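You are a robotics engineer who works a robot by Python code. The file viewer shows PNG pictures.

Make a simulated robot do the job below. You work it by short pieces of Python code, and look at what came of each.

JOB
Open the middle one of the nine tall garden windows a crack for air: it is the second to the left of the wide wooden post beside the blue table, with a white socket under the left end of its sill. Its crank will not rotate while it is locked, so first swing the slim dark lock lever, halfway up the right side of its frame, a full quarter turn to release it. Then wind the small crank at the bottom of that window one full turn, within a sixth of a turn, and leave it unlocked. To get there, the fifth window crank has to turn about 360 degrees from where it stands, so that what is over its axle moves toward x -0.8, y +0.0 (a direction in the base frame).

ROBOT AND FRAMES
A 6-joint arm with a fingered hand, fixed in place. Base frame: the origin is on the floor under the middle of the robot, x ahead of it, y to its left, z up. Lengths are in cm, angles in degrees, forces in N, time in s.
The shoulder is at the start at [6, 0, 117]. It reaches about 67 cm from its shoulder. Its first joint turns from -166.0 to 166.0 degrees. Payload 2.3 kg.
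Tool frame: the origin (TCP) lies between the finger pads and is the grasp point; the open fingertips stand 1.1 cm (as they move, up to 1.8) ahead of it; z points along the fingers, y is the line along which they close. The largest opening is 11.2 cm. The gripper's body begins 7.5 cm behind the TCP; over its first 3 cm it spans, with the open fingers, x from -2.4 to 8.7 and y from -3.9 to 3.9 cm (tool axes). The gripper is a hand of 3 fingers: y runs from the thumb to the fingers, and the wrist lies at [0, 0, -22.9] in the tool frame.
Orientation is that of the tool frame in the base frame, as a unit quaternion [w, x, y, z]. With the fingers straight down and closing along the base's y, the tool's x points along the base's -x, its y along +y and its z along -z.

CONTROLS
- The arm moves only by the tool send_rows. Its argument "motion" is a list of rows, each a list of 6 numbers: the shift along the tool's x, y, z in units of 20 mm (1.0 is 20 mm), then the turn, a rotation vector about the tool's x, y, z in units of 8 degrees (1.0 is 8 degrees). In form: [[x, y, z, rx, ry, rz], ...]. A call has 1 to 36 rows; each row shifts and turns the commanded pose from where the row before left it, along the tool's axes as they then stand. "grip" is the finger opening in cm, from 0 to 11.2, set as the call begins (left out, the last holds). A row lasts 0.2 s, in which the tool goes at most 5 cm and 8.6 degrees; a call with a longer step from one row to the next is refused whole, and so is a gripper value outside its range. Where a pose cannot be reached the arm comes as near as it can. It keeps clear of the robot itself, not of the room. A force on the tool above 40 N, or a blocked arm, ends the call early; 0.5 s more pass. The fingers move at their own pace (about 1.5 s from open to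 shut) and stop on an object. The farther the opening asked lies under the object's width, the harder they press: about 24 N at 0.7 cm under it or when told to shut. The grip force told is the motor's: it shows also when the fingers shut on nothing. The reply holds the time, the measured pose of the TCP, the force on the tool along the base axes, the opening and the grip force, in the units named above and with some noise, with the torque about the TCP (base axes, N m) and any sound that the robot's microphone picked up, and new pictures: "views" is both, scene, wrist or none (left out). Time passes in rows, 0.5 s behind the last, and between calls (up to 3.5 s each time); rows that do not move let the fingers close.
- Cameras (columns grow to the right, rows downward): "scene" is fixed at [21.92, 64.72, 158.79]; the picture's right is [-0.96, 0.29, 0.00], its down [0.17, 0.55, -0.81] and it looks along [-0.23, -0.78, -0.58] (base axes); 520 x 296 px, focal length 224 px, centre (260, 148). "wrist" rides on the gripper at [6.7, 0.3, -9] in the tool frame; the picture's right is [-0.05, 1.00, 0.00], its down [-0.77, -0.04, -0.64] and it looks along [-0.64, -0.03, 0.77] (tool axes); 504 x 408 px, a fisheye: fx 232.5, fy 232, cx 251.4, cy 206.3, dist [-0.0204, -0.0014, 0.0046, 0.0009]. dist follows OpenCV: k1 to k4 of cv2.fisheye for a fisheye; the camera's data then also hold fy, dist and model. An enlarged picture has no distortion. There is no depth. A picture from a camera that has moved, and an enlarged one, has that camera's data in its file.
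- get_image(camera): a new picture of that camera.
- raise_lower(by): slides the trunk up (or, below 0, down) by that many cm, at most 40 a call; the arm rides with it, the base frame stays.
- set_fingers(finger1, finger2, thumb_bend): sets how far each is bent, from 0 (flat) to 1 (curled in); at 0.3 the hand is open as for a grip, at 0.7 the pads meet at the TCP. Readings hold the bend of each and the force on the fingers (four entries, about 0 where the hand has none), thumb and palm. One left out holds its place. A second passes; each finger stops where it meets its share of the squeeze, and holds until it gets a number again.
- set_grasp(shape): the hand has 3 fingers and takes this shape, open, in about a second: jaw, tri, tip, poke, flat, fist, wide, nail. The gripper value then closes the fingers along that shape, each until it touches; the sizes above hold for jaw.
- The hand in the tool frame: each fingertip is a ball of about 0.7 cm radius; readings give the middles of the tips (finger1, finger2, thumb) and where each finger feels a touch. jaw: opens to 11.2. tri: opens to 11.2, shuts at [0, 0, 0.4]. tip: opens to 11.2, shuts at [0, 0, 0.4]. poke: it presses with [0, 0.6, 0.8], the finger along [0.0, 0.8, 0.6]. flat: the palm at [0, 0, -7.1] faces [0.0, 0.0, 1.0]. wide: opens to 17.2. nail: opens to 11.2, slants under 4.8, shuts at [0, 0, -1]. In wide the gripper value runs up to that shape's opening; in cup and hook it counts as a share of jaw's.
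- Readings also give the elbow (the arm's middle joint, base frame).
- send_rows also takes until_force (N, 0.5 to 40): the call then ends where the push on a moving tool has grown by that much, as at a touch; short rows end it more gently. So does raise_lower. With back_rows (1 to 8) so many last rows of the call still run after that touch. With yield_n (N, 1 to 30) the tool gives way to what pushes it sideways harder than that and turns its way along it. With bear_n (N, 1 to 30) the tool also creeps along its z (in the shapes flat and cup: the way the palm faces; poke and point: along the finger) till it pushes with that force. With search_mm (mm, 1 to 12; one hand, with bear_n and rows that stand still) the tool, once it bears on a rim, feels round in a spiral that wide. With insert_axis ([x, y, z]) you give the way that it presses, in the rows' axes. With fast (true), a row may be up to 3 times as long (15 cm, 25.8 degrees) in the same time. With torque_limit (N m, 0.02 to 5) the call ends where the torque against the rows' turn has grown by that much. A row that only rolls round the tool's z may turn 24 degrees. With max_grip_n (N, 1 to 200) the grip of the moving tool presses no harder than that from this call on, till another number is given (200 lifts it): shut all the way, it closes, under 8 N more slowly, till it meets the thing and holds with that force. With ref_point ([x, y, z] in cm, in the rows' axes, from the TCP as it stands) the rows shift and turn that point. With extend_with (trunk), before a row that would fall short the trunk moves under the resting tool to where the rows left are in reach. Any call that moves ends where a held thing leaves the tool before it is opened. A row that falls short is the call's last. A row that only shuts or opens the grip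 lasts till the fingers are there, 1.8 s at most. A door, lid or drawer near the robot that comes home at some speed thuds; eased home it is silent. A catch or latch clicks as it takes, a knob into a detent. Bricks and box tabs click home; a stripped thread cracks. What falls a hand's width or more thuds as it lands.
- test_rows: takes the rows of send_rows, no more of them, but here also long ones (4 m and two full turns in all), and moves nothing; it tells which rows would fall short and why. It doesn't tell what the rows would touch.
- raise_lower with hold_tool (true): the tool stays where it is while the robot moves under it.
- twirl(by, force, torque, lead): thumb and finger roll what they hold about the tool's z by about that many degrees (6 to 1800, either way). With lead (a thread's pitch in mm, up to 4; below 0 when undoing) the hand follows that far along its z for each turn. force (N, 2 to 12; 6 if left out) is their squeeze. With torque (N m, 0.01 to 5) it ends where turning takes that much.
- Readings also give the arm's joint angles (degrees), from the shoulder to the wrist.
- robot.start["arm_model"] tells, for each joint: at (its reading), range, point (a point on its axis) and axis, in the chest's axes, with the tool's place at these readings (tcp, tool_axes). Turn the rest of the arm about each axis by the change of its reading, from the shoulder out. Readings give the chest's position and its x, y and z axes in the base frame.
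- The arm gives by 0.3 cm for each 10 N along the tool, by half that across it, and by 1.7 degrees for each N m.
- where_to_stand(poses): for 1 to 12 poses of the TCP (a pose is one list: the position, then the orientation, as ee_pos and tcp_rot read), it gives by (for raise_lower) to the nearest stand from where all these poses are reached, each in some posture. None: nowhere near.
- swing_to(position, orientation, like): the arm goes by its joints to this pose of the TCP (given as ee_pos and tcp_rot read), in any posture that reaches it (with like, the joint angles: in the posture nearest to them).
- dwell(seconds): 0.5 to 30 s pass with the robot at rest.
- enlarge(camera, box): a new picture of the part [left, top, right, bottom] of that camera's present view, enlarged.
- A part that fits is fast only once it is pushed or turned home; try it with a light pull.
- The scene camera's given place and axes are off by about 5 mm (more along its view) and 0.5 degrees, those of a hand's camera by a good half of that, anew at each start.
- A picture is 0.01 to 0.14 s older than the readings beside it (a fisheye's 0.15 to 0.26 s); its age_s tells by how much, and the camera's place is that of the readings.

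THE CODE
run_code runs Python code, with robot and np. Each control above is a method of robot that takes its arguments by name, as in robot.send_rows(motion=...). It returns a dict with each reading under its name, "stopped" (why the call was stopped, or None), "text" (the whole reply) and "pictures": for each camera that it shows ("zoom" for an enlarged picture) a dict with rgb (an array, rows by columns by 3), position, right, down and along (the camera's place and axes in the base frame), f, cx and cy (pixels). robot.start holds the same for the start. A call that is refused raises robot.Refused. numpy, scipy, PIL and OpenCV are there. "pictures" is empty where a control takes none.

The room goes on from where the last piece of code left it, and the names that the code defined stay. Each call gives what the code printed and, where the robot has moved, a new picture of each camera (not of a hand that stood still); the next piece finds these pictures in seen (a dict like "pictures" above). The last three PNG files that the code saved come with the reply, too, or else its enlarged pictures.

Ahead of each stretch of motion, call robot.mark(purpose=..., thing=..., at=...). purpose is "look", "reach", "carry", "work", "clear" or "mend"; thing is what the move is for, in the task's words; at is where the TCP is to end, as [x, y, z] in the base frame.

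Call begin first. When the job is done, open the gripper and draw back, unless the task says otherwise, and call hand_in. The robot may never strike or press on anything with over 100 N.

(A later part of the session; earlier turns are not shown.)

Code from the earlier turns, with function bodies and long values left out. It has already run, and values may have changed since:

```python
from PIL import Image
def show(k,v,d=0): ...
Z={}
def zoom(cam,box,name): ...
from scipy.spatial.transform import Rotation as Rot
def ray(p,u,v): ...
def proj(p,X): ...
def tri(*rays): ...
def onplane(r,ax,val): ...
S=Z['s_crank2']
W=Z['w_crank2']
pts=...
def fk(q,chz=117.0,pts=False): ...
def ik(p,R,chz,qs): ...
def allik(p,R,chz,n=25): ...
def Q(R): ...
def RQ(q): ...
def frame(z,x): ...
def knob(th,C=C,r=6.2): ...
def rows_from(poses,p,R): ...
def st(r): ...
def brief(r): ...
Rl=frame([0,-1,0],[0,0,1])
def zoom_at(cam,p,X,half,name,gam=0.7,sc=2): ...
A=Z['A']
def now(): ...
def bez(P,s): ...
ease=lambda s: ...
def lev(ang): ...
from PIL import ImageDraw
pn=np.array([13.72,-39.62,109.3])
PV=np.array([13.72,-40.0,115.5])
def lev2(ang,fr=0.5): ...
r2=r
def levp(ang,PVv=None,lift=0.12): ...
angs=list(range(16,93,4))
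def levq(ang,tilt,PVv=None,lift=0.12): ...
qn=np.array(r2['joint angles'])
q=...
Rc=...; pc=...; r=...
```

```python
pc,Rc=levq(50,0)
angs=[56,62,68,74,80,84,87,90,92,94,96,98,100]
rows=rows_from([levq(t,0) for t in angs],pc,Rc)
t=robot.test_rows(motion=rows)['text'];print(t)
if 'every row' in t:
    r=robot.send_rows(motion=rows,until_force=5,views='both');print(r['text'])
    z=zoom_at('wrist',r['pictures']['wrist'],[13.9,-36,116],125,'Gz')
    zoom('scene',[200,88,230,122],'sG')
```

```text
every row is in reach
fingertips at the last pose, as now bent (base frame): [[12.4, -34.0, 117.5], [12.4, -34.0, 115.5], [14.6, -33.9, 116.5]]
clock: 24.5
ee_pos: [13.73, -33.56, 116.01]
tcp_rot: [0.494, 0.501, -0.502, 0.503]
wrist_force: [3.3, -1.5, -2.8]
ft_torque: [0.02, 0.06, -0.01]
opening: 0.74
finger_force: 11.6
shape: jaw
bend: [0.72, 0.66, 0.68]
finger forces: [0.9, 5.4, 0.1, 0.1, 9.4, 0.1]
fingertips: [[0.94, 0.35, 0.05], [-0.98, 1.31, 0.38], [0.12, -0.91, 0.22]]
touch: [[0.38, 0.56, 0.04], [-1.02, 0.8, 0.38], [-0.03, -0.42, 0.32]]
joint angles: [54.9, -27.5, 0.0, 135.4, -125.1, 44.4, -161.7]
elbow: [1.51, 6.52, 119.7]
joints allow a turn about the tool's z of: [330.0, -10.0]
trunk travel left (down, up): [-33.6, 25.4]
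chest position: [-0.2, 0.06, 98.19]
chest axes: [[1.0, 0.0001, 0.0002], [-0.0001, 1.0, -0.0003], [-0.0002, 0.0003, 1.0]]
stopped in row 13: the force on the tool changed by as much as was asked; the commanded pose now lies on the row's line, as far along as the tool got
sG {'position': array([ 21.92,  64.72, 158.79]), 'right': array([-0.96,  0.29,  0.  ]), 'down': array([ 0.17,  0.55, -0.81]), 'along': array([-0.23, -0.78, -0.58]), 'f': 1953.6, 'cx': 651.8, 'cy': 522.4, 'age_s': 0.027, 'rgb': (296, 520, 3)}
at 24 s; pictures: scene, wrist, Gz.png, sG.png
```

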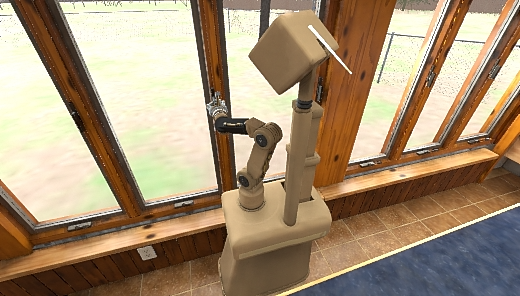

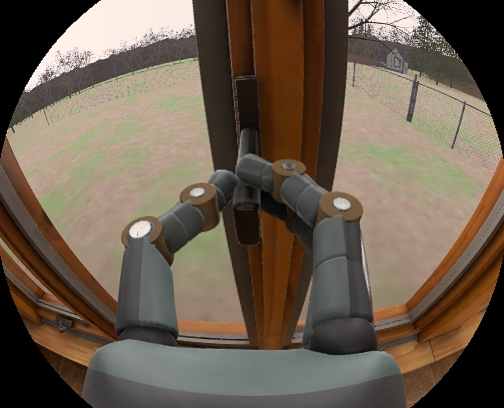

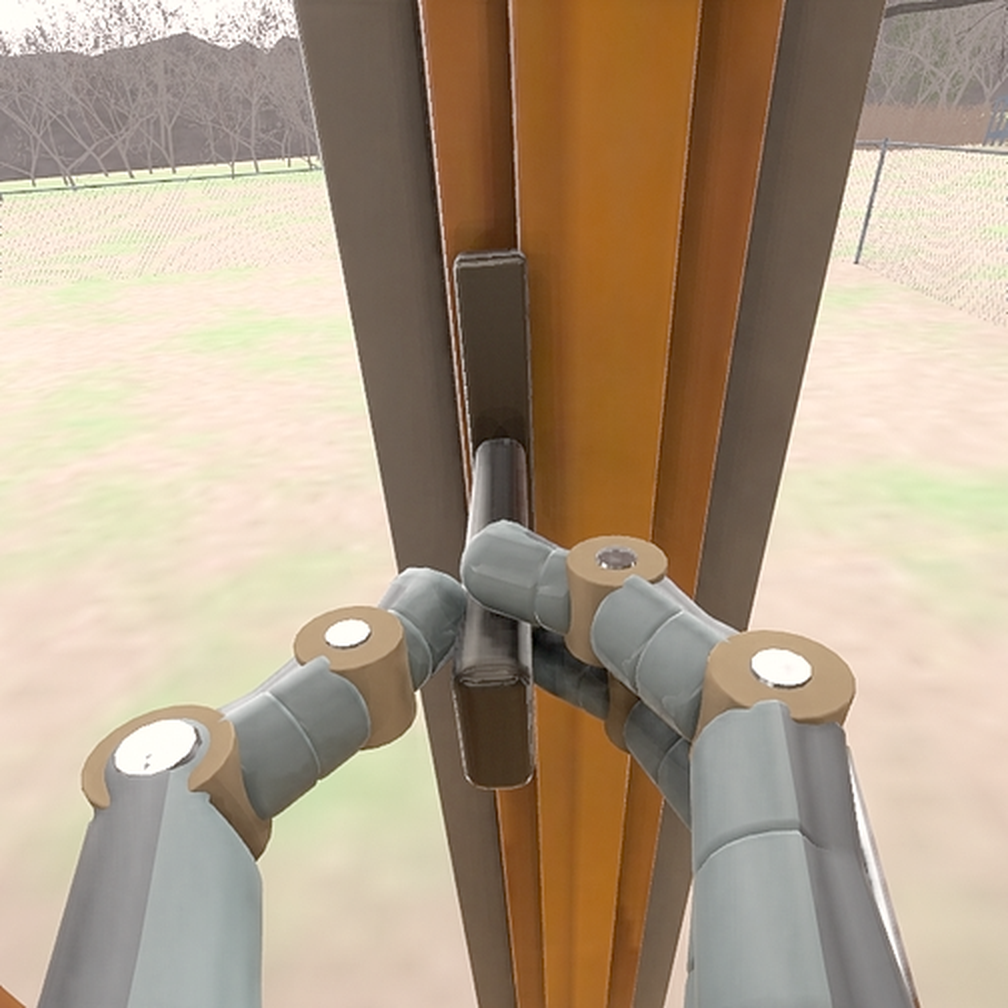

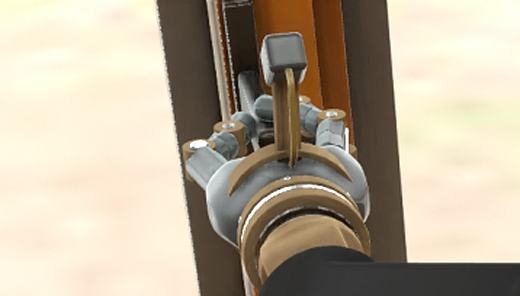

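```python
r3=r
z=Z['Gz']
print('plate top',proj(z,[13.9,-41.65,120.5])*2, 'seen (489,262)')
print(tri(ray(Z['F'],498/2,68/2),ray(A,490/2,158/2),ray(z,490/2,260/2)))
for ang in [80,83,86,88,90,93]:
    f=lambda X:(proj(z,PV+Rot.from_rotvec([np.radians(ang),0,0]).apply(np.array(X)-PV))*2).round(0)
    print(ang,f([13.9,-38.85,107.52]),f([13.9,-41.2,107.52]),f([13.9,-38.85,116.42]))
zoom('wrist',[222,120,272,255],'G2')
im=Image.fromarray(Z['G2']['rgb']).point(lambda v:255*(v/255)**0.6); im.resize((1008,1008),Image.LANCZOS).save('G2.png')
```

```text
plate top [497.   259.69] seen (489,262)
(array([ 13.95, -41.41, 120.61]), [0.11, 0.03, 0.12])
80 [505. 750.] [512. 820.] [506. 443.]
83 [503. 731.] [511. 812.] [506. 444.]
86 [501. 710.] [510. 802.] [506. 444.]
88 [500. 695.] [509. 794.] [506. 445.]
90 [499. 679.] [508. 785.] [506. 446.]
93 [498. 653.] [506. 771.] [506. 447.]
G2 {'position': array([ 13.37, -24.64, 122.9 ]), 'right': array([-1.  , -0.01, -0.06]), 'down': array([ 0.03,  0.64, -0.77]), 'along': array([ 0.04, -0.77, -0.64]), 'f': 829.0, 'cx': 268.6, 'cy': 326.1, 'age_s': 0.204, 'rgb': (504, 504, 3)}
at 24 s; pictures: G2.png
```

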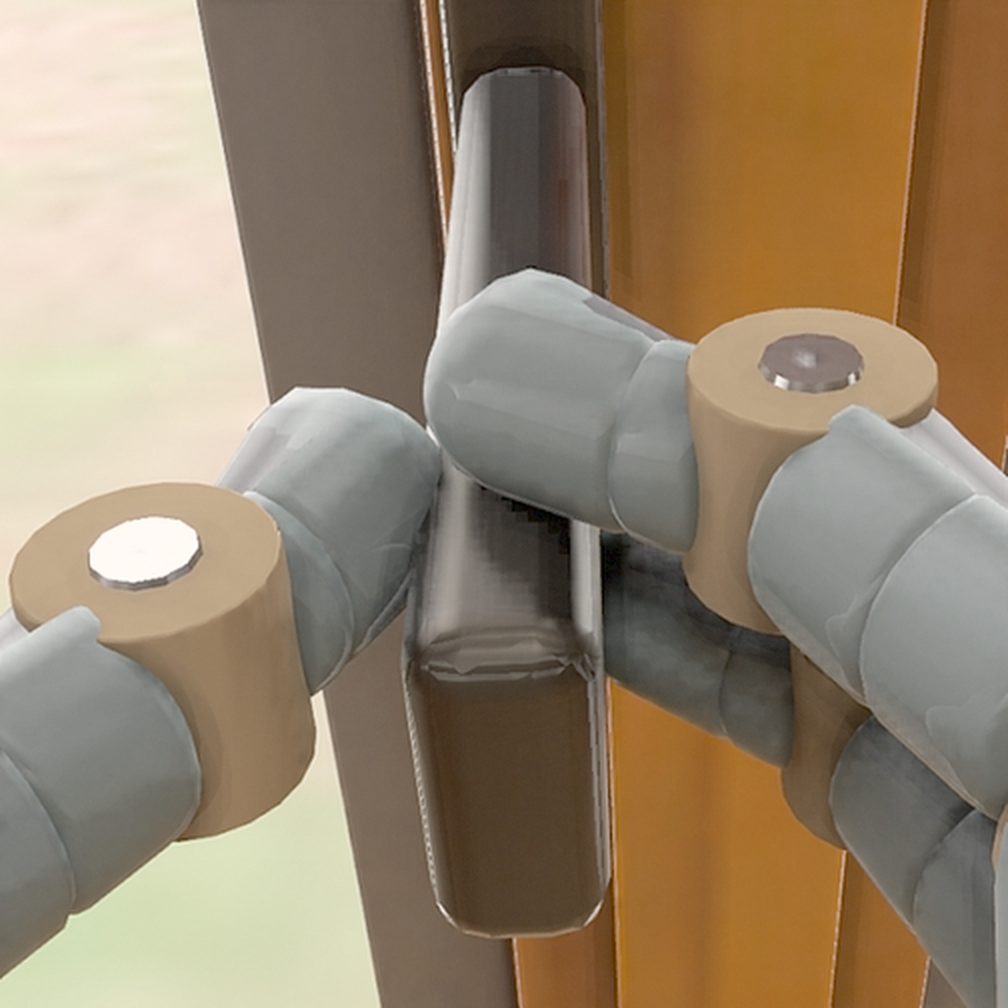

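```python
# correct scene camera direction using the lever
Xs=np.array([[13.92,-38.87,107.48],[13.95,-41.5,120.55]]);
rs=[ray(Z['s_lock4'],556/2,474/2),ray(Z['s_lock2'],495/2,90/2)]
dd=[(X-o)/np.linalg.norm(X-o) for X,(o,d) in zip(Xs,rs)]
rv=np.mean([np.cross(d,t) for (o,d),t in zip(rs,dd)],0);print(np.degrees(rv),[np.degrees(np.cross(d,t)) for (o,d),t in zip(rs,dd)])
def sray(p,u,v):
    o,d=ray(p,u,v);return o,Rot.from_rotvec(rv).apply(d)
for k,(u,v) in pts.items():
    print(k,tri(sray(S,u[0]/2,u[1]/2),ray(W,v[0]/2,v[1]/2)))
```

```text
[-0.31 -0.    0.06] [array([-0.25, -0.  ,  0.04]), array([-0.37, -0.  ,  0.09])]
knob top (array([ 34.54, -37.48,  50.19]), [0.76, 0.76])
hub top (array([ 40.7 , -41.13,  46.96]), [0.78, 0.78])
plate back -x (array([ 34.76, -44.85,  45.67]), [0.81, 0.81])
plate back +x (array([ 46.38, -45.1 ,  45.38]), [0.78, 0.78])
plate front +x (array([ 46.28, -42.24,  45.46]), [0.77, 0.77])
knob base (array([ 34.6 , -39.87,  48.22]), [0.79, 0.79])
at 24 s; pictures: none, as the robot has not moved
```

```python
C=np.array([40.7,-38.3,49.4])
def Rcr(lean,roll=0,a=a,up=up):
    zt=Rot.from_rotvec(up*np.radians(lean)).apply(-a)
    return frame(zt,up)@Rot.from_rotvec([0,0,np.radians(roll)]).as_matrix()
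for lean in [0,8,12,16,20]:
    Rk=Rcr(lean,0);q=np.array([40,48,0,105,-130,42,-119.]);L_=[];E=[]
    for t in range(0,361,20):
        q,e=ik(knob(t,C),Rk,65.5,q);L_.append(q);E.append(e)
    L_=np.array(L_)
    print(lean,'err',round(max(E),2),L_.min(0).round(0),L_.max(0).round(0),robot.where_to_stand(poses=[list(map(float,knob(t,C)))+Q(Rk) for t in range(0,360,30)])['by'],
      robot.where_to_stand(poses=[list(map(float,knob(t,C)))+Q(Rcr(lean,30)) for t in range(0,360,30)])['by'])
```

```text
0 err 2.81 [  23.   49.    0.   52. -108.   49. -172.] [  36.   74.    0.   94.  -89.   61. -144.] None None
8 err 1.03 [  26.   45.    0.   55. -127.   38. -172.] [  39.   70.    0.  104.  -88.   51. -125.] None None
12 err 0.2 [  27.   43.    0.   58. -138.   33. -172.] [  41.   66.    0.  108.  -87.   48. -116.] -30.0 -30.0
16 err 0.0 [  28.   42.    0.   65. -150.   29. -164.] [  44.   64.    0.  111.  -92.   48. -108.] -30.0 -30.0
20 err 0.0 [  30.   41.    0.   71. -161.   25. -151.] [  46.   62.    0.  114. -102.   50. -100.] -30.0 -30.0
at 24 s; pictures: scene, wrist
```

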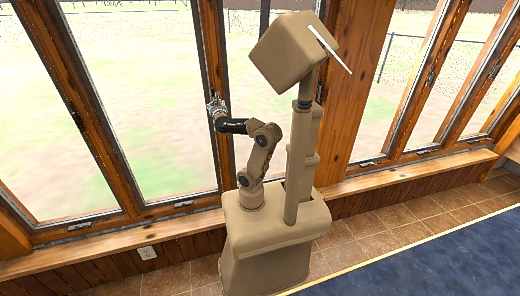

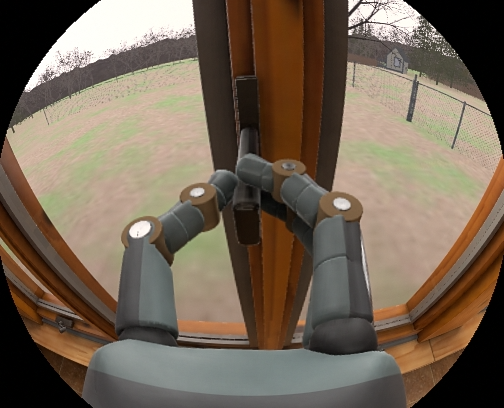

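```python
Rk=Rcr(14,10)
pre=knob(0,C)-8.5*Rk[:,2]
qb,e=ik(pre,Rk,66,[35,35,0,122,-150,45,-100]);print(pre,qb,e)
pm,Rm=st(r3);qn=np.array(r3['joint angles']);qn,_=ik(pm,Rm,98.15,qn)
# short retreat, down and back, then joint-space glide
pa=pm+np.array([0.3,2.6,-3.0]);qa,e=ik(pa,Rl,98.15,qn);print(qa,e)
path=[]
N=24
for k in range(1,N+1):
    s=ease(k/N)
    q=bez([qn,qa+(qa-qn)*0.8,qa+(qb-qa)*0.35,qb],s)
    p,R=fk(q,98.15);path.append((p,R))
    tips=[p+R@np.array(v) for v in [[1,3.7,.4],[-1,3.7,.4],[0,-3.7,.4],[8.7,0,-7.5]]]
    print(k,q.round(0),p,*tips)
rows=rows_from(path,pm,Rm)
print(np.array([[np.linalg.norm(r[:3])*2,np.linalg.norm(r[3:])*8] for r in rows]).max(0))
print(robot.test_rows(motion=rows)['text'])
```

```text
[ 32.44 -31.54  54.13] [  32.49   27.51    0.    128.18 -134.82   46.49 -107.1 ] 1.4110790539515907e-11
[  45.18  -30.86    0.    146.14 -128.99   58.59 -161.75] 1.0813039929484868e-13
1 [  54.  -28.    0.  137. -125.   46. -162.] [ 13.8  -33.31 115.67] [ 10.09 -33.74 116.63] [ 10.11 -33.72 114.63] [ 17.5  -33.68 115.7 ] [ 13.67 -25.86 124.41]
2 [  53.  -29.    0.  138. -126.   48. -162.] [ 13.91 -33.01 115.23] [ 10.2  -33.44 116.2 ] [ 10.22 -33.43 114.2 ] [ 17.61 -33.39 115.26] [ 13.78 -25.58 123.99]
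3 [  51.  -29.    0.  140. -126.   50. -161.] [ 14.06 -32.7  114.73] [ 10.35 -33.14 115.69] [ 10.37 -33.12 113.69] [ 17.76 -33.08 114.76] [ 13.93 -25.29 123.51]
4 [  50.  -29.    0.  141. -127.   52. -161.] [ 14.27 -32.41 114.18] [ 10.56 -32.86 115.13] [ 10.58 -32.83 113.13] [ 17.97 -32.78 114.21] [ 14.12 -25.03 122.97]
5 [  48.  -28.    0.  142. -128.   53. -160.] [ 14.56 -32.16 113.58] [ 10.85 -32.62 114.53] [ 10.88 -32.59 112.53] [ 18.26 -32.52 113.61] [ 14.37 -24.82 122.4 ]
6 [  47.  -28.    0.  143. -128.   55. -160.] [ 14.95 -31.97 112.94] [ 11.24 -32.46 113.87] [ 11.27 -32.41 111.87] [ 18.65 -32.31 112.98] [ 14.69 -24.68 121.81]
7 [  45.  -27.    0.  144. -129.   56. -158.] [ 15.45 -31.86 112.26] [ 11.74 -32.38 113.17] [ 11.78 -32.32 111.17] [ 19.16 -32.16 112.31] [ 15.1  -24.65 121.19]
8 [  44.  -26.    0.  144. -129.   57. -157.] [ 16.09 -31.82 111.53] [ 12.38 -32.4  112.41] [ 12.43 -32.31 110.42] [ 19.8  -32.09 111.6 ] [ 15.6  -24.72 120.54]
9 [  43.  -24.    0.  145. -130.   58. -155.] [ 16.86 -31.87 110.73] [ 13.16 -32.51 111.58] [ 13.22 -32.39 109.59] [ 20.57 -32.09 110.84] [ 16.21 -24.92 119.85]
10 [  42.  -22.    0.  145. -130.   58. -153.] [ 17.78 -32.   109.85] [ 14.08 -32.72 110.65] [ 14.16 -32.56 108.66] [ 21.5  -32.17 109.99] [ 16.94 -25.24 119.1 ]
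11 [  41.  -19.    0.  144. -131.   58. -151.] [ 18.84 -32.2  108.86] [ 15.14 -32.99 109.6 ] [ 15.24 -32.79 107.62] [ 22.55 -32.31 109.04] [ 17.78 -25.67 118.25]
12 [  40.  -16.    0.  143. -131.   58. -148.] [ 20.02 -32.45 107.73] [ 16.33 -33.33 108.4 ] [ 16.45 -33.06 106.42] [ 23.74 -32.49 107.95] [ 18.72 -26.21 117.29]
13 [  39.  -13.    0.  142. -132.   57. -145.] [ 21.31 -32.72 106.44] [ 17.63 -33.69 107.02] [ 17.77 -33.35 105.06] [ 25.02 -32.7  106.71] [ 19.76 -26.83 116.18]
14 [  39.   -9.    0.  141. -132.   56. -141.] [ 22.68 -32.99 104.97] [ 19.   -34.04 105.45] [ 19.17 -33.63 103.5 ] [ 26.38 -32.91 105.3 ] [ 20.86 -27.5  114.89]
15 [  38.   -5.    0.  140. -132.   55. -138.] [ 24.08 -33.22 103.31] [ 20.41 -34.35 103.69] [ 20.61 -33.86 101.76] [ 27.77 -33.1  103.71] [ 22.01 -28.19 113.43]
16 [  38.   -1.    0.  138. -132.   54. -134.] [ 25.47 -33.38 101.47] [ 21.82 -34.59 101.74] [ 22.04 -34.    99.84] [ 29.16 -33.23 101.94] [ 23.16 -28.86 111.77]
17 [  37.    3.    0.  137. -133.   53. -130.] [ 26.82 -33.46  99.48] [ 23.18 -34.72  99.63] [ 23.42 -34.04  97.76] [ 30.5  -33.28 100.02] [ 24.29 -29.47 109.95]
18 [  36.    7.    0.  135. -133.   52. -126.] [ 28.07 -33.42  97.38] [ 24.45 -34.73  97.41] [ 24.7  -33.95  95.59] [ 31.74 -33.24  97.98] [ 25.35 -29.99 108.  ]
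19 [  36.   11.    0.  134. -133.   50. -122.] [ 29.2  -33.27  95.23] [ 25.59 -34.6   95.15] [ 25.86 -33.73  93.37] [ 32.86 -33.1   95.89] [ 26.31 -30.39 105.97]
20 [  35.   15.    0.  132. -134.   49. -118.] [ 30.18 -33.02  93.1 ] [ 26.57 -34.35  92.9 ] [ 26.87 -33.39  91.17] [ 33.83 -32.86  93.8 ] [ 27.16 -30.67 103.93]
21 [  34.   19.    0.  131. -134.   48. -115.] [ 30.99 -32.68  91.05] [ 27.39 -34.01  90.77] [ 27.69 -32.97  89.09] [ 34.64 -32.55  91.8 ] [ 27.87 -30.83 101.95]
22 [  34.   22.    0.  130. -134.   48. -112.] [ 31.63 -32.29  89.19] [ 28.03 -33.6   88.82] [ 28.35 -32.5   87.18] [ 35.27 -32.19  89.96] [ 28.44 -30.88 100.13]
23 [  33.   25.    0.  129. -135.   47. -109.] [ 32.11 -31.9   87.57] [ 28.51 -33.19  87.14] [ 28.84 -32.03  85.55] [ 35.75 -31.83  88.37] [ 28.86 -30.86  98.54]
24 [  32.   28.    0.  128. -135.   46. -107.] [ 32.44 -31.54  86.28] [ 28.84 -32.81  85.81] [ 29.17 -31.62  84.24] [ 36.08 -31.51  87.09] [ 29.16 -30.8   97.26]
[2.45 3.05]
every row is in reach
fingertips at the last pose, as now bent (base frame): [[31.9, -32.4, 86.9], [31.4, -31.5, 85.0], [33.3, -31.8, 86.4]]
at 24 s; pictures: scene, wrist
```

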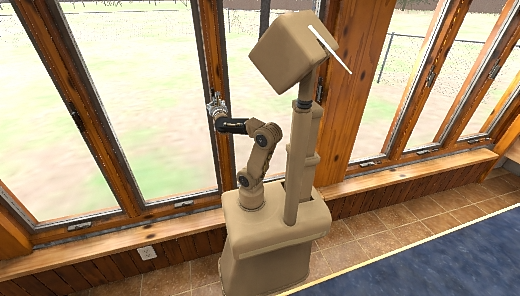

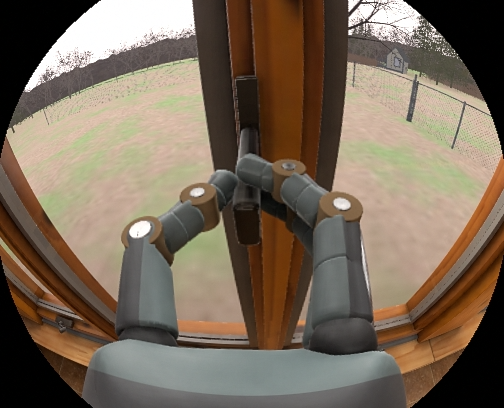

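```python
robot.mark(purpose='clear',thing='lock lever',at=[float(v) for v in path[12][0]])
r=robot.send_rows(motion=[[0]*6],grip=6.5);brief(r)
sel=[1,3,5,7,9,10,11,12]
r=robot.send_rows(motion=rows_from([path[i] for i in sel],pm,Rm),views='both');brief(r)
z=zoom_at('wrist',r['pictures']['wrist'],[13.9,-37,115.5],70,'H')
im=Image.open('H.png').convert('RGB');d=ImageDraw.Draw(im)
for ang,col in [(85,(255,0,0)),(90,(0,255,0))]:
  pp=[tuple(proj(z,PV+Rot.from_rotvec([np.radians(ang),0,0]).apply(np.array(X)-PV))*2) for X in [[14.5,-38.8,116.5],[14.5,-38.8,107.48],[14.5,-41.25,107.48],[14.5,-41.25,116.5],[14.5,-38.8,116.5]]]
  d.line(pp,fill=col)
im.save('H.png')
zoom('scene',[203,90,225,112],'sH')
```

```text
{'stopped': None, 'clock': 26.7, 'ee_pos': [13.66, -33.44, 115.93], 'tcp_rot': [0.493, 0.501, -0.502, 0.504], 'wrist_force': [0.6, 0.0, -0.6], 'ft_torque': [-0.01, 0.02, -0.02], 'opening': 6.5, 'finger_force': 0.0, 'joint angles': [54.7, -27.5, 0.0, 135.4, -125.0, 44.6, -161.8], 'chest position': [-0.18, 0.05, 98.1]}
{'stopped': None, 'clock': 28.7, 'ee_pos': [21.26, -32.7, 106.52], 'tcp_rot': [0.407, 0.542, -0.531, 0.509], 'wrist_force': [-0.5, 0.2, -1.1], 'ft_torque': [0.01, 0.01, -0.01], 'opening': 6.57, 'finger_force': 0.1, 'joint angles': [39.2, -12.1, 0.0, 141.9, -132.0, 58.4, -144.2], 'chest position': [-0.15, 0.03, 98.1]}
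sH {'position': array([ 21.92,  64.72, 158.79]), 'right': array([-0.96,  0.29,  0.  ]), 'down': array([ 0.17,  0.55, -0.81]), 'along': array([-0.23, -0.78, -0.58]), 'f': 3019.2, 'cx': 878.9, 'cy': 780.4, 'age_s': 0.025, 'rgb': (296, 520, 3)}
at 29 s; pictures: scene, wrist, H.png, sH.png
```

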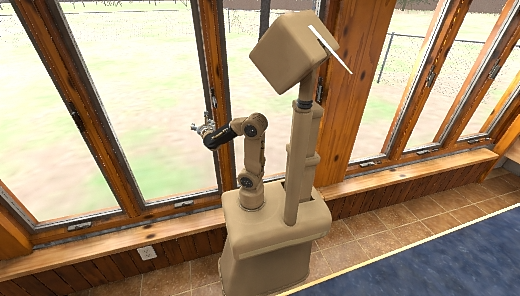

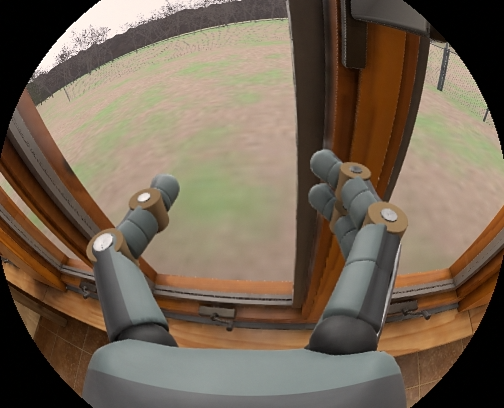

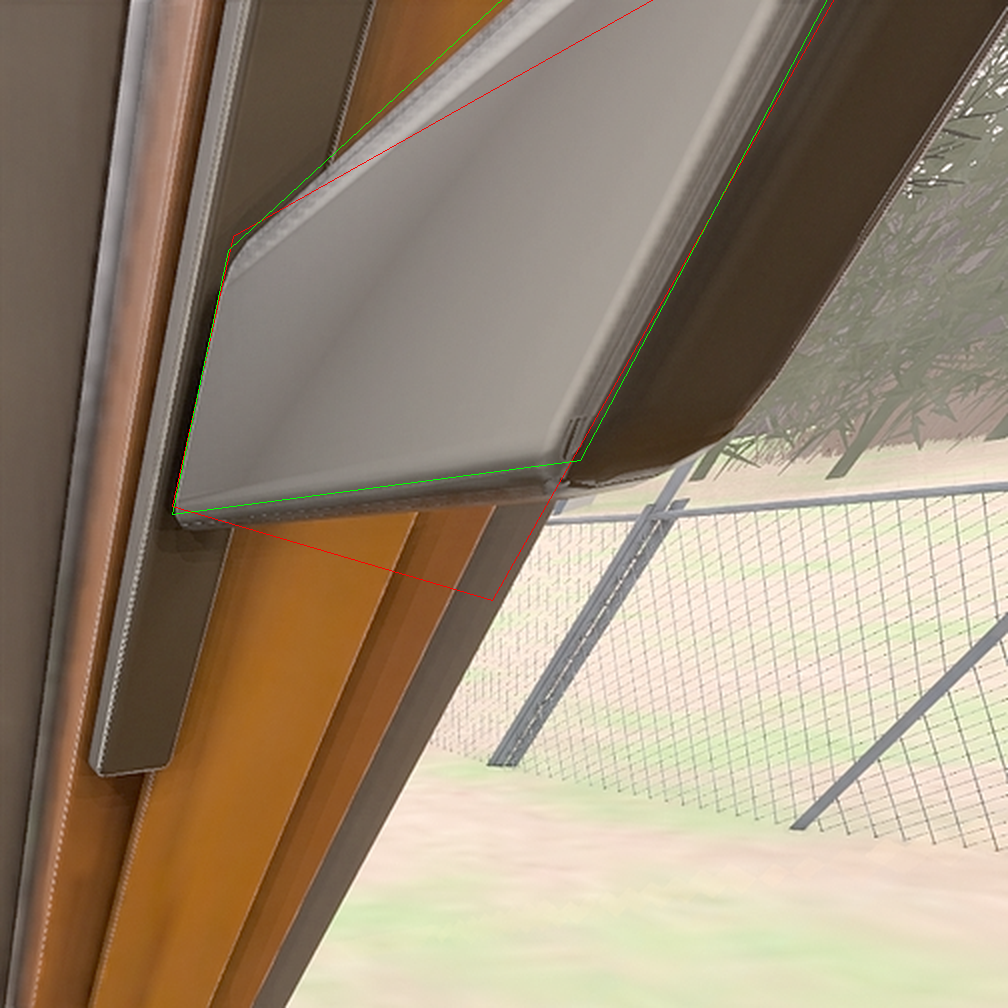

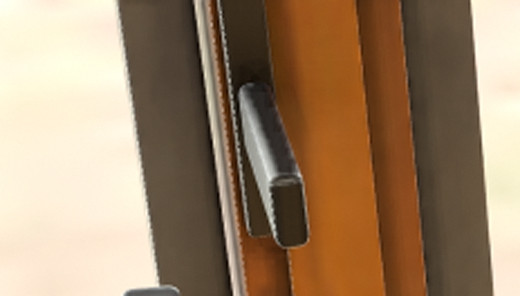

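```python
z=zoom_at('wrist',r['pictures']['wrist'],[38.5,-40,48],22,'K0')
robot.mark(purpose='reach',thing='window crank',at=[float(v) for v in pre])
sel=[13,14,15,16,17,18,19,20,21,23]
r=robot.send_rows(motion=rows_from([path[i] for i in sel],*path[12]),views='wrist');brief(r)
z=zoom_at('wrist',r['pictures']['wrist'],[38.5,-40,48],36,'K1')
print(r['text'])
```

```text
{'stopped': None, 'clock': 31.2, 'ee_pos': [32.29, -31.75, 86.24], 'tcp_rot': [-0.213, -0.608, 0.638, -0.422], 'wrist_force': [0.4, 0.9, 0.3], 'ft_torque': [-0.02, -0.01, -0.01], 'opening': 6.57, 'finger_force': 0.0, 'joint angles': [32.7, 28.0, 0.0, 127.5, -134.9, 46.6, -107.2], 'chest position': [-0.06, 0.0, 98.15]}
clock: 31.2
ee_pos: [32.29, -31.75, 86.24]
tcp_rot: [-0.213, -0.608, 0.638, -0.422]
wrist_force: [0.4, 0.9, 0.3]
ft_torque: [-0.02, -0.01, -0.01]
opening: 6.57
finger_force: 0.0
shape: jaw
bend: [0.47, 0.47, 0.47]
finger forces: [0.0, 0.0, 0.0, 0.0, 0.0, 0.1]
fingertips: [[0.97, 3.87, 0.48], [-0.93, 3.97, 0.53], [-0.05, -4.03, 0.37]]
joint angles: [32.7, 28.0, 0.0, 127.5, -134.9, 46.6, -107.2]
elbow: [17.37, -6.97, 117.14]
joints allow a turn about the tool's z of: [280.0, -60.0]
trunk travel left (down, up): [-33.6, 25.4]
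chest position: [-0.06, 0.0, 98.15]
chest axes: [[1.0, 0.0, 0.0006], [0.0, 1.0, -0.0005], [-0.0006, 0.0005, 1.0]]
at 31 s; pictures: scene, wrist, K0.png, K1.png
```

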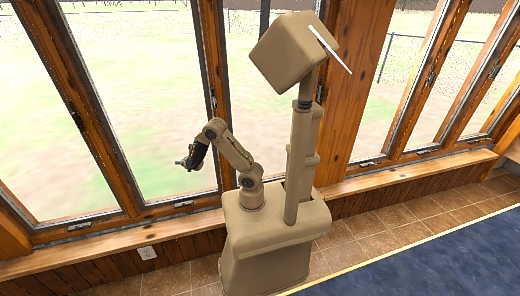

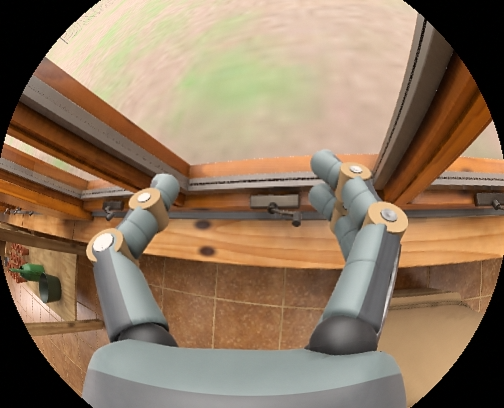

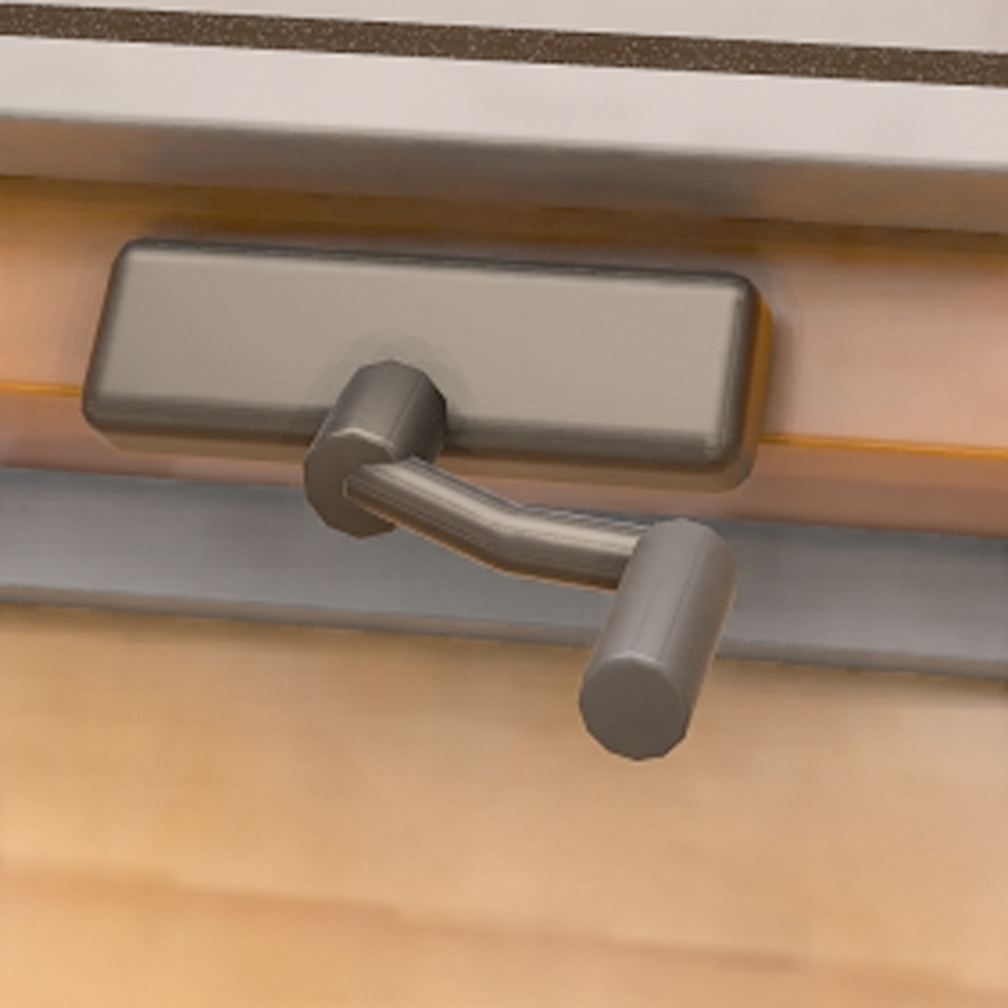

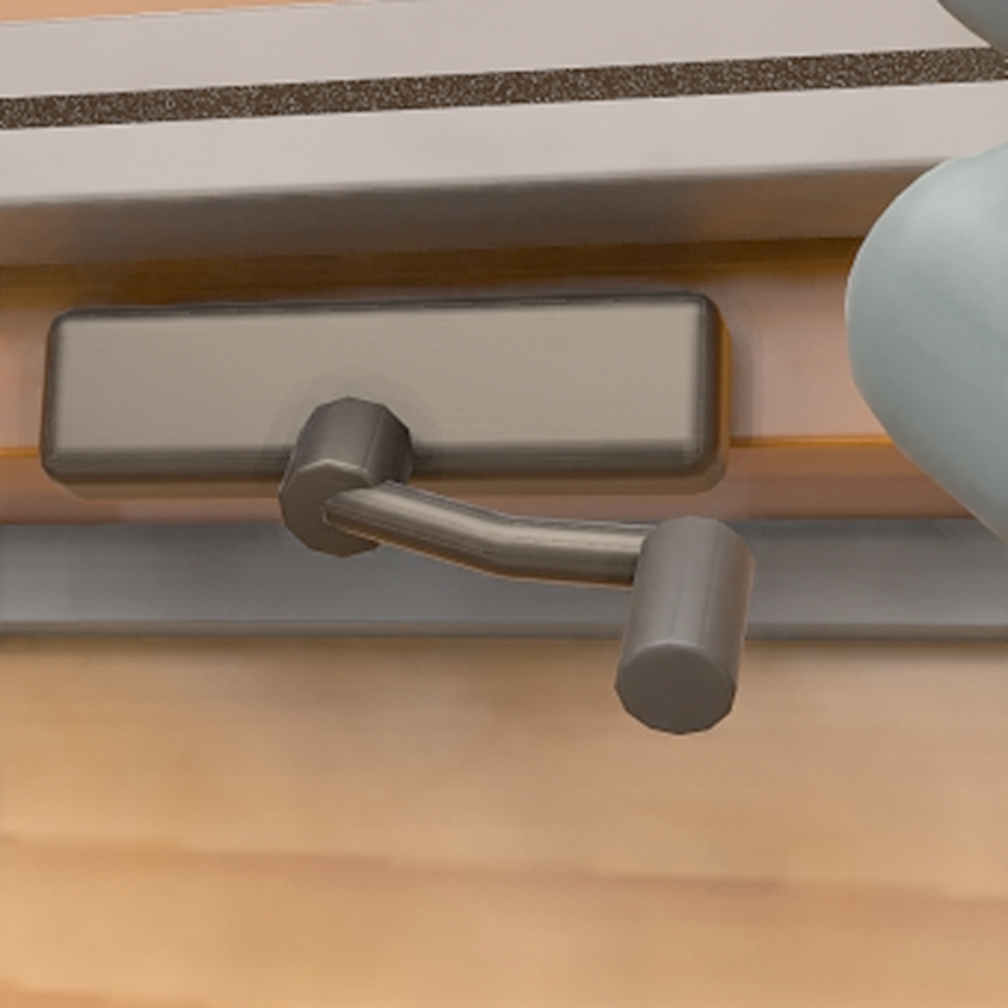

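```python
K0=Z['K0'];K1=Z['K1']
obs={'knob top':[(W,587,303),(K0,635,706),(K1,676,688)],'hub top':[(W,545,570),(K0,357,483),(K1,338,507)],
'plate back -x':[(W,316,277),(K0,747,277),(K1,708,296)],'plate back +x':[(W,470,805),(K0,124,243),(K1,55,316)],'plate front +x':[(W,585,797),(K0,88,418),(K1,45,466)]}
for k,v in obs.items():
    R_=[ray(p,u/2,w/2) for p,u,w in v]
    print(k,tri(*R_))
    if k in pts: print('   with scene',tri(*R_,sray(S,pts[k][0][0]/2,pts[k][0][1]/2)))
```

```text
knob top (array([ 34.13, -35.96,  54.13]), [1.17, 0.68, 0.54])
   with scene (array([ 34.77, -36.54,  51.56]), [1.31, 0.74, 0.24, 0.36])
hub top (array([ 38.82, -38.29,  54.75]), [1.05, 0.53, 0.55])
   with scene (array([ 40.73, -39.94,  48.67]), [1.32, 0.76, 0.16, 0.45])
plate back -x (array([ 34.31, -42.87,  50.02]), [1.24, 0.7, 0.54])
   with scene (array([ 35.01, -43.84,  47.05]), [1.36, 0.77, 0.23, 0.38])
plate back +x (array([ 42.6 , -40.62,  56.84]), [0.88, 0.44, 0.44])
   with scene (array([ 46.28, -43.75,  47.28]), [1.35, 0.74, 0.17, 0.46])
plate front +x (array([ 43.02, -38.64,  55.57]), [0.92, 0.42, 0.53])
   with scene (array([ 46.2 , -40.97,  47.32]), [1.34, 0.73, 0.24, 0.45])
at 31 s; pictures: none, as the robot has not moved
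```

```python
r=robot.raise_lower(by=-31);brief(r);r4=r
WK=robot.get_image(camera='wrist')['pictures']['wrist']
z=zoom_at('wrist',WK,[38.5,-39,50],100,'K2')
```

```text
{'stopped': None, 'clock': 35.4, 'ee_pos': [32.39, -31.62, 55.31], 'tcp_rot': [-0.212, -0.608, 0.638, -0.422], 'wrist_force': [0.6, 0.1, 0.9], 'ft_torque': [0.01, 0.01, 0.0], 'opening': 6.57, 'finger_force': 0.0, 'joint angles': [32.8, 28.3, 0.0, 127.5, -135.3, 46.7, -106.9], 'chest position': [-0.07, 0.0, 67.29]}
at 35 s; pictures: scene, wrist, K2.png
```

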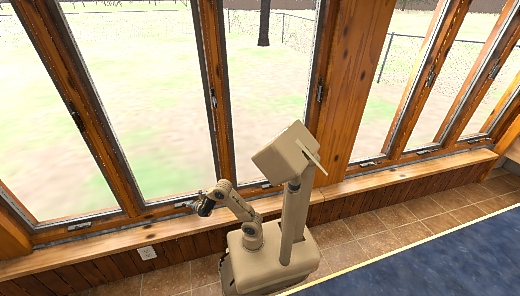

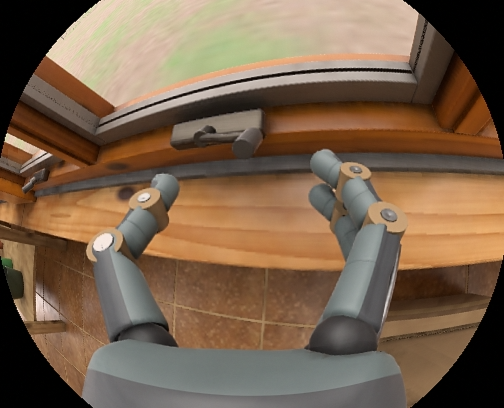

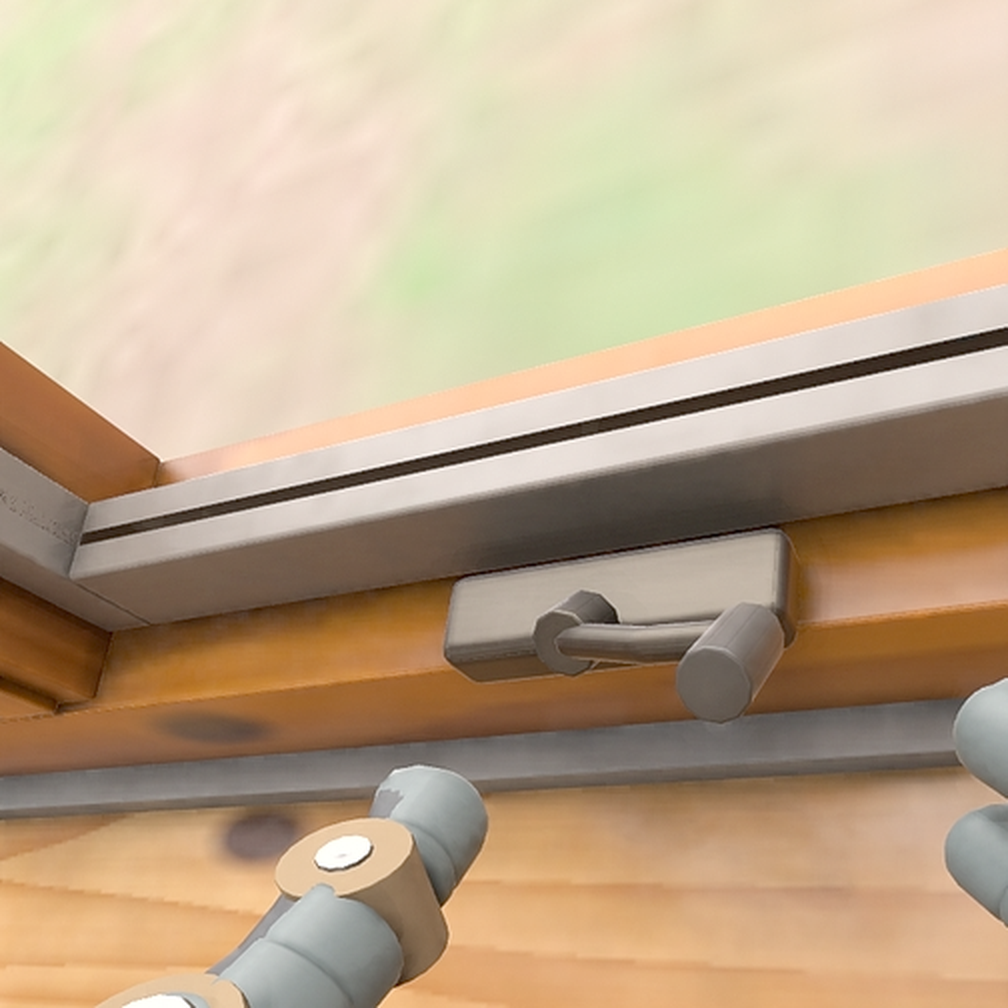

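```python
zoom('wrist',[165,95,275,170],'K3')
im=Image.fromarray(Z['K3']['rgb']).point(lambda v:255*(v/255)**0.7); im.resize((1008,1008),Image.LANCZOS).save('K3.png')
K2=Z['K2']
add={'knob top':(714,683),'hub top':(564,641),'plate back -x':(783,532),'plate back +x':(455,580),'plate front +x':(447,655)}
for k,v in obs.items():
    u,w=add[k]
    print(k,tri(ray(K1,v[2][1]/2,v[2][2]/2),ray(K2,u/2,w/2)),tri(ray(K0,v[1][1]/2,v[1][2]/2),ray(K2,u/2,w/2)))
```

```text
K3 {'position': array([ 28.76, -28.68,  65.54]), 'right': array([-0.95, -0.07, -0.32]), 'down': array([ 0.01,  0.97, -0.24]), 'along': array([ 0.32, -0.23, -0.92]), 'f': 932.1, 'cx': 400.2, 'cy': 584.1, 'age_s': 0.192, 'rgb': (504, 504, 3)}
knob top (array([ 34.93, -36.71,  51.19]), [0.16, 0.16]) (array([ 35.  , -36.36,  51.75]), [0.44, 0.44])
hub top (array([ 40.91, -40.22,  48.12]), [0.17, 0.17]) (array([ 41.17, -40.02,  48.19]), [0.5, 0.5])
plate back -x (array([ 35.19, -44.1 ,  46.41]), [0.15, 0.15]) (array([ 35.29, -43.63,  47.05]), [0.45, 0.45])
plate back +x (array([ 46.62, -44.14,  46.5 ]), [0.18, 0.18]) (array([ 46.95, -44.01,  46.46]), [0.5, 0.5])
plate front +x (array([ 46.73, -41.52,  46.16]), [0.21, 0.21]) (array([ 46.95, -41.27,  46.22]), [0.54, 0.54])
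at 35 s; pictures: K3.png
```

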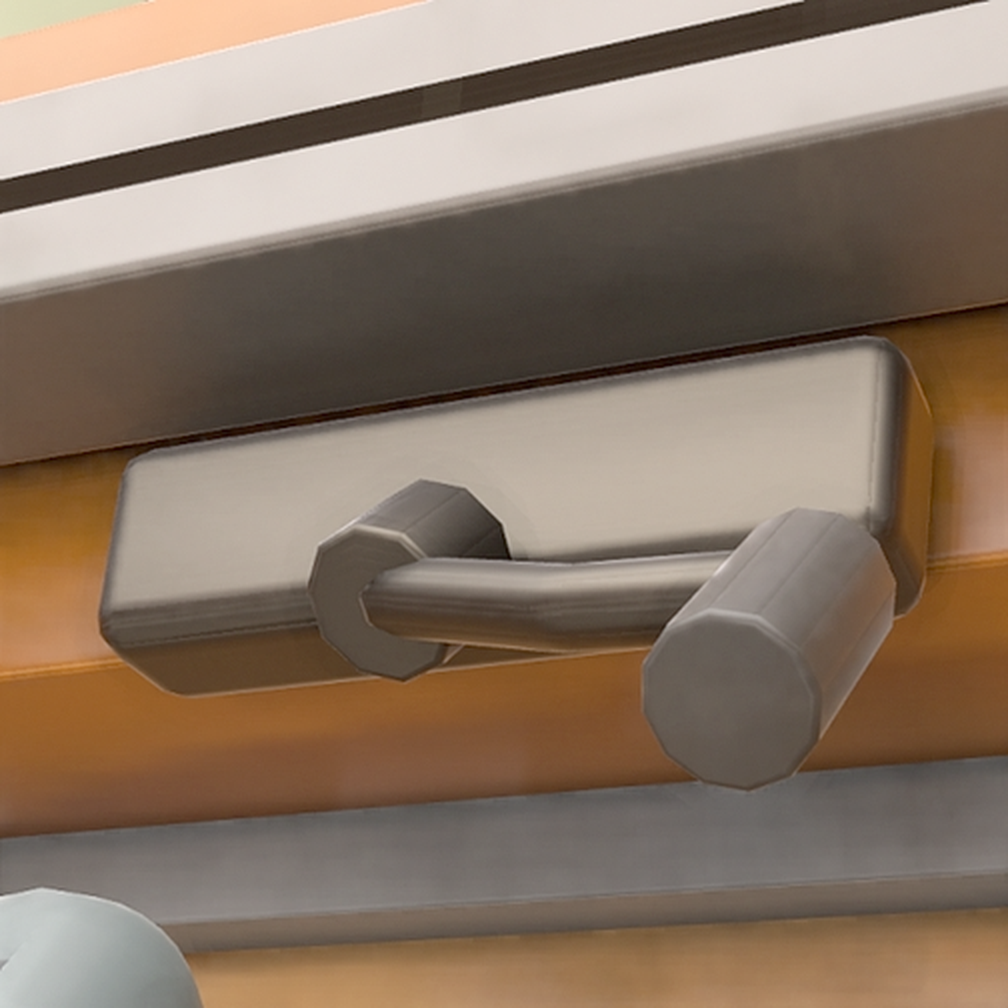

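```python
K3=Z['K3']
edges=[(K3,(655,645),(775,521)),(K3,(815,752),(892,622)),(K1,(617,678),(641,548)),(K1,(735,705),(755,572)),(K0,(583,690),(634,553)),(K0,(688,725),(738,575)),(W,(500,240),(587,256)),(W,(492,331),(580,350))]
Nn=[]
for p,u,v in edges:
    n=np.cross(ray(p,u[0]/2,u[1]/2)[1],ray(p,v[0]/2,v[1]/2)[1]);Nn.append(n/np.linalg.norm(n))
Nn=np.array(Nn);ax=np.linalg.svd(Nn)[2][-1];ax*=np.sign(ax[1]);print(ax,np.degrees(np.arctan2(ax[2],ax[1])),Nn@ax)
print([round(float(np.degrees(np.arctan2(-n[1],n[2]))%180),1) for n in Nn])
pm,Rm=st(r4)
z=zoom('wrist',[135,130,360,240],'T')
im=Image.fromarray(z['rgb']).resize((1512,1512),Image.LANCZOS);d=ImageDraw.Draw(im)
for t in r4['fingertips']:
    X=pm+Rm@np.array(t);u,v=proj(z,X)*3;rad=0.7*z['f']*3/((X-z['position'])@z['along'])
    d.ellipse([u-rad,v-rad,u+rad,v+rad],outline=(255,0,0));print(u,v,rad)
im.crop((0,300,1512,1200)).save('T.png')
```

```text
[-0.01  0.75  0.66] 41.68050597212759 [ 0.01 -0.01  0.01  0.02 -0.01 -0.01  0.01  0.  ]
[42.1, 39.7, 40.3, 42.7, 38.4, 38.5, 38.6, 39.5]
T {'position': array([ 28.76, -28.68,  65.54]), 'right': array([-0.95, -0.07, -0.32]), 'down': array([ 0.01,  0.97, -0.24]), 'along': array([ 0.32, -0.23, -0.92]), 'f': 455.7, 'cx': 262.4, 'cy': 301.4, 'age_s': 0.192, 'rgb': (504, 504, 3)}
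1267.543730025708 715.2351399745731 87.91312383833962
1239.6696450476884 896.0051209563262 78.92661830390286
316.661822487623 861.9612645634937 81.95167703237206
at 35 s; pictures: T.png
```

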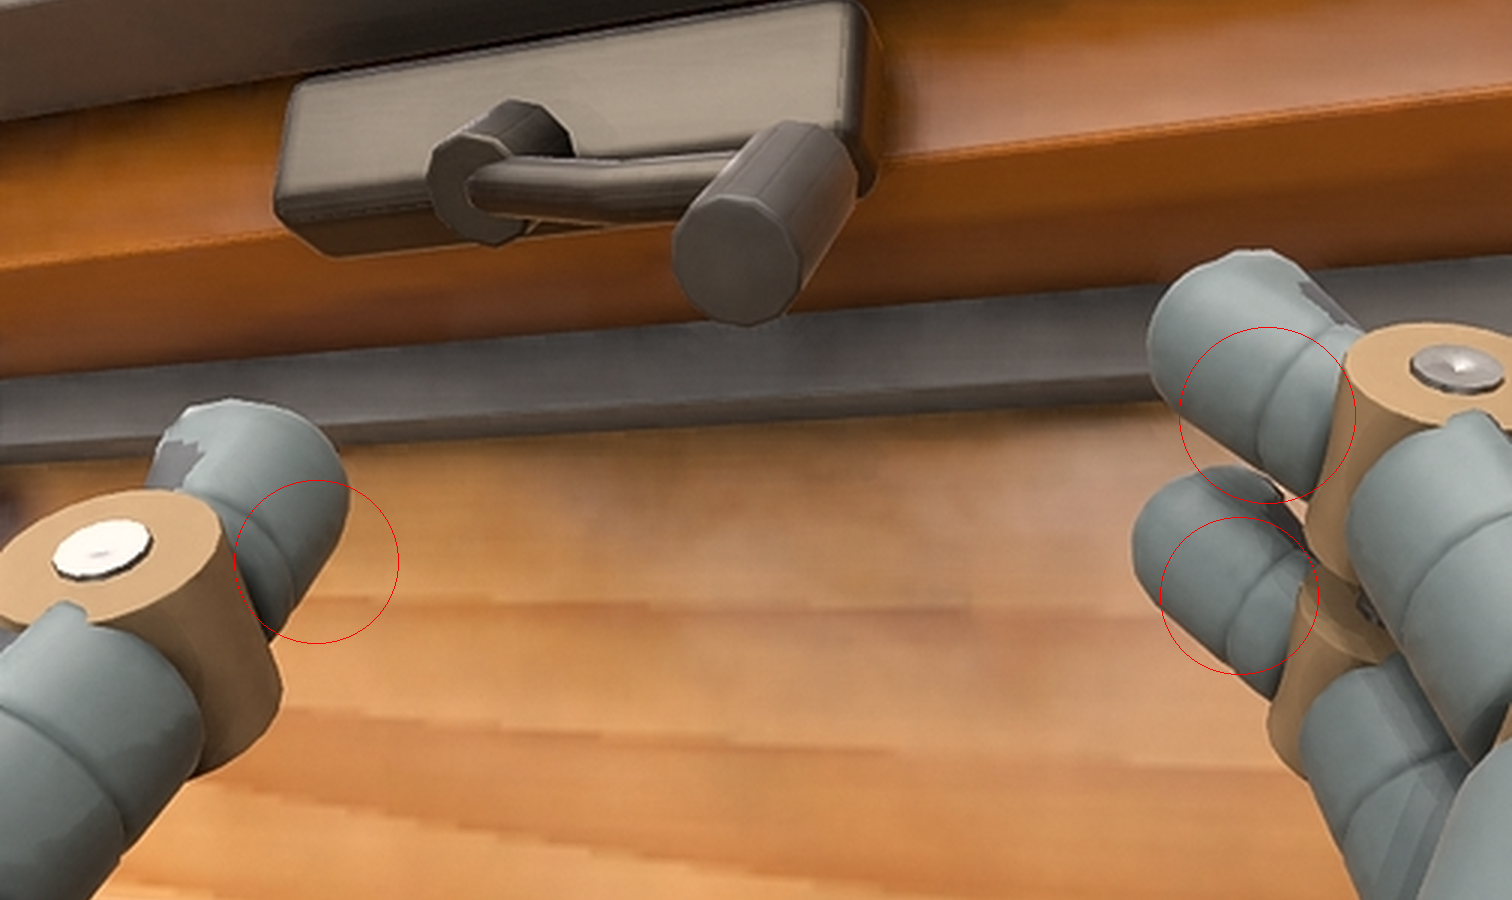

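```python
off=0.37*np.array(K3['right'])+0.42*np.array(K3['down'])
Kt=np.array([34.93,-36.71,51.19])+off;Ht=np.array([40.91,-40.22,48.12])+off
a=np.array([0,np.cos(np.radians(40)),np.sin(np.radians(40))]);up=np.array([0,-a[2],a[1]])
Kg=Kt-1.15*a
Cc=Ht+a*((Kg-Ht)@a);print(Kt,Ht,Kg,Cc,np.linalg.norm(Kg-Cc))
def kn(th): return Cc+Rot.from_rotvec(-a*np.radians(th)).apply(Kg-Cc)
print(kn(90),kn(270),kn(271)-kn(270))
def tcp(th,R): return kn(th)-R@np.array([0,0.25,0.38])
pm,Rm=st(r4);q4=np.array(r4['joint angles'])
for lean in [0,4,8,12]:
  for roll in [10,25]:
    R=Rcr(lean,roll,a,up);q=q4.copy();L_=[];E=[]
    for t in range(0,361,20):
        q,e=ik(tcp(t,R),R,67.2,q);L_.append(q);E.append(e)
    L_=np.array(L_)
    tx=robot.test_rows(motion=rows_from([(tcp(t,R),R) for t in range(0,376,15)],pm,Rm))['text'].split('\n')[0]
    print(lean,roll,round(max(E),2),L_.min(0).round(0),L_.max(0).round(0),tx[:150])
```

```text
[ 34.59 -36.33  50.97] [ 40.57 -39.84  47.9 ] [ 34.59 -37.21  50.23] [ 40.57 -37.15  50.16] 5.980763663101532
[ 40.47 -33.3   45.58] [ 40.66 -40.99  54.74] [-0.1 -0.   0. ]
0 10 2.3 [  23.   48.    0.   48.  -99.   46. -172.] [  36.   74.    0.   94.  -79.   62. -139.] would fall short: row 11, 12, 13, 14, 15, 16, 17, 18, 19, 20 (row 11: joint 6 at its end (1 is at the shoulder); short by 1.6 cm and 0.0 degrees; anot
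0 25 1.11 [  23.   48.    0.   31.  -99.   46. -172.] [  36.   80.    0.   94.  -72.   69. -124.] would fall short: row 12, 13, 14, 15, 16, 17, 18 (row 12: joint 6 at its end (1 is at the shoulder); short by 0.9 cm and 0.0 degrees; another posture 
4 10 1.44 [  24.   46.    0.   50. -108.   40. -172.] [  37.   71.    0.  100.  -78.   56. -129.] would fall short: row 12, 13, 14, 15, 16, 17, 18, 19 (row 12: joint 6 at its end (1 is at the shoulder); short by 0.9 cm and 0.0 degrees; another post
4 25 0.23 [  24.   46.    0.   38. -108.   40. -172.] [  37.   75.    0.  100.  -70.   61. -114.] would fall short: row 15, 16 (row 15: joint 6 at its end (1 is at the shoulder); short by 1.6 cm and 0.0 degrees; another posture of the arm reaches t
8 10 0.63 [  25.   44.    0.   52. -119.   35. -172.] [  39.   68.    0.  104.  -76.   50. -119.] would fall short: row 14, 15, 16, 17 (row 14: joint 6 at its end (1 is at the shoulder); short by 1.5 cm and 0.0 degrees; another posture of the arm r
8 25 0.0 [  25.   44.    0.   49. -118.   35. -165.] [  39.   68.    0.  104.  -72.   51. -104.] every row is in reach
12 10 0.0 [  26.   42.    0.   59. -131.   30. -170.] [  41.   64.    0.  108.  -76.   42. -108.] every row is in reach
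12 25 0.0 [  26.   42.    0.   59. -131.   30. -156.] [ 41.  64.   0. 108. -76.  42. -93.] every row is in reach
at 35 s; pictures: scene, wrist
```

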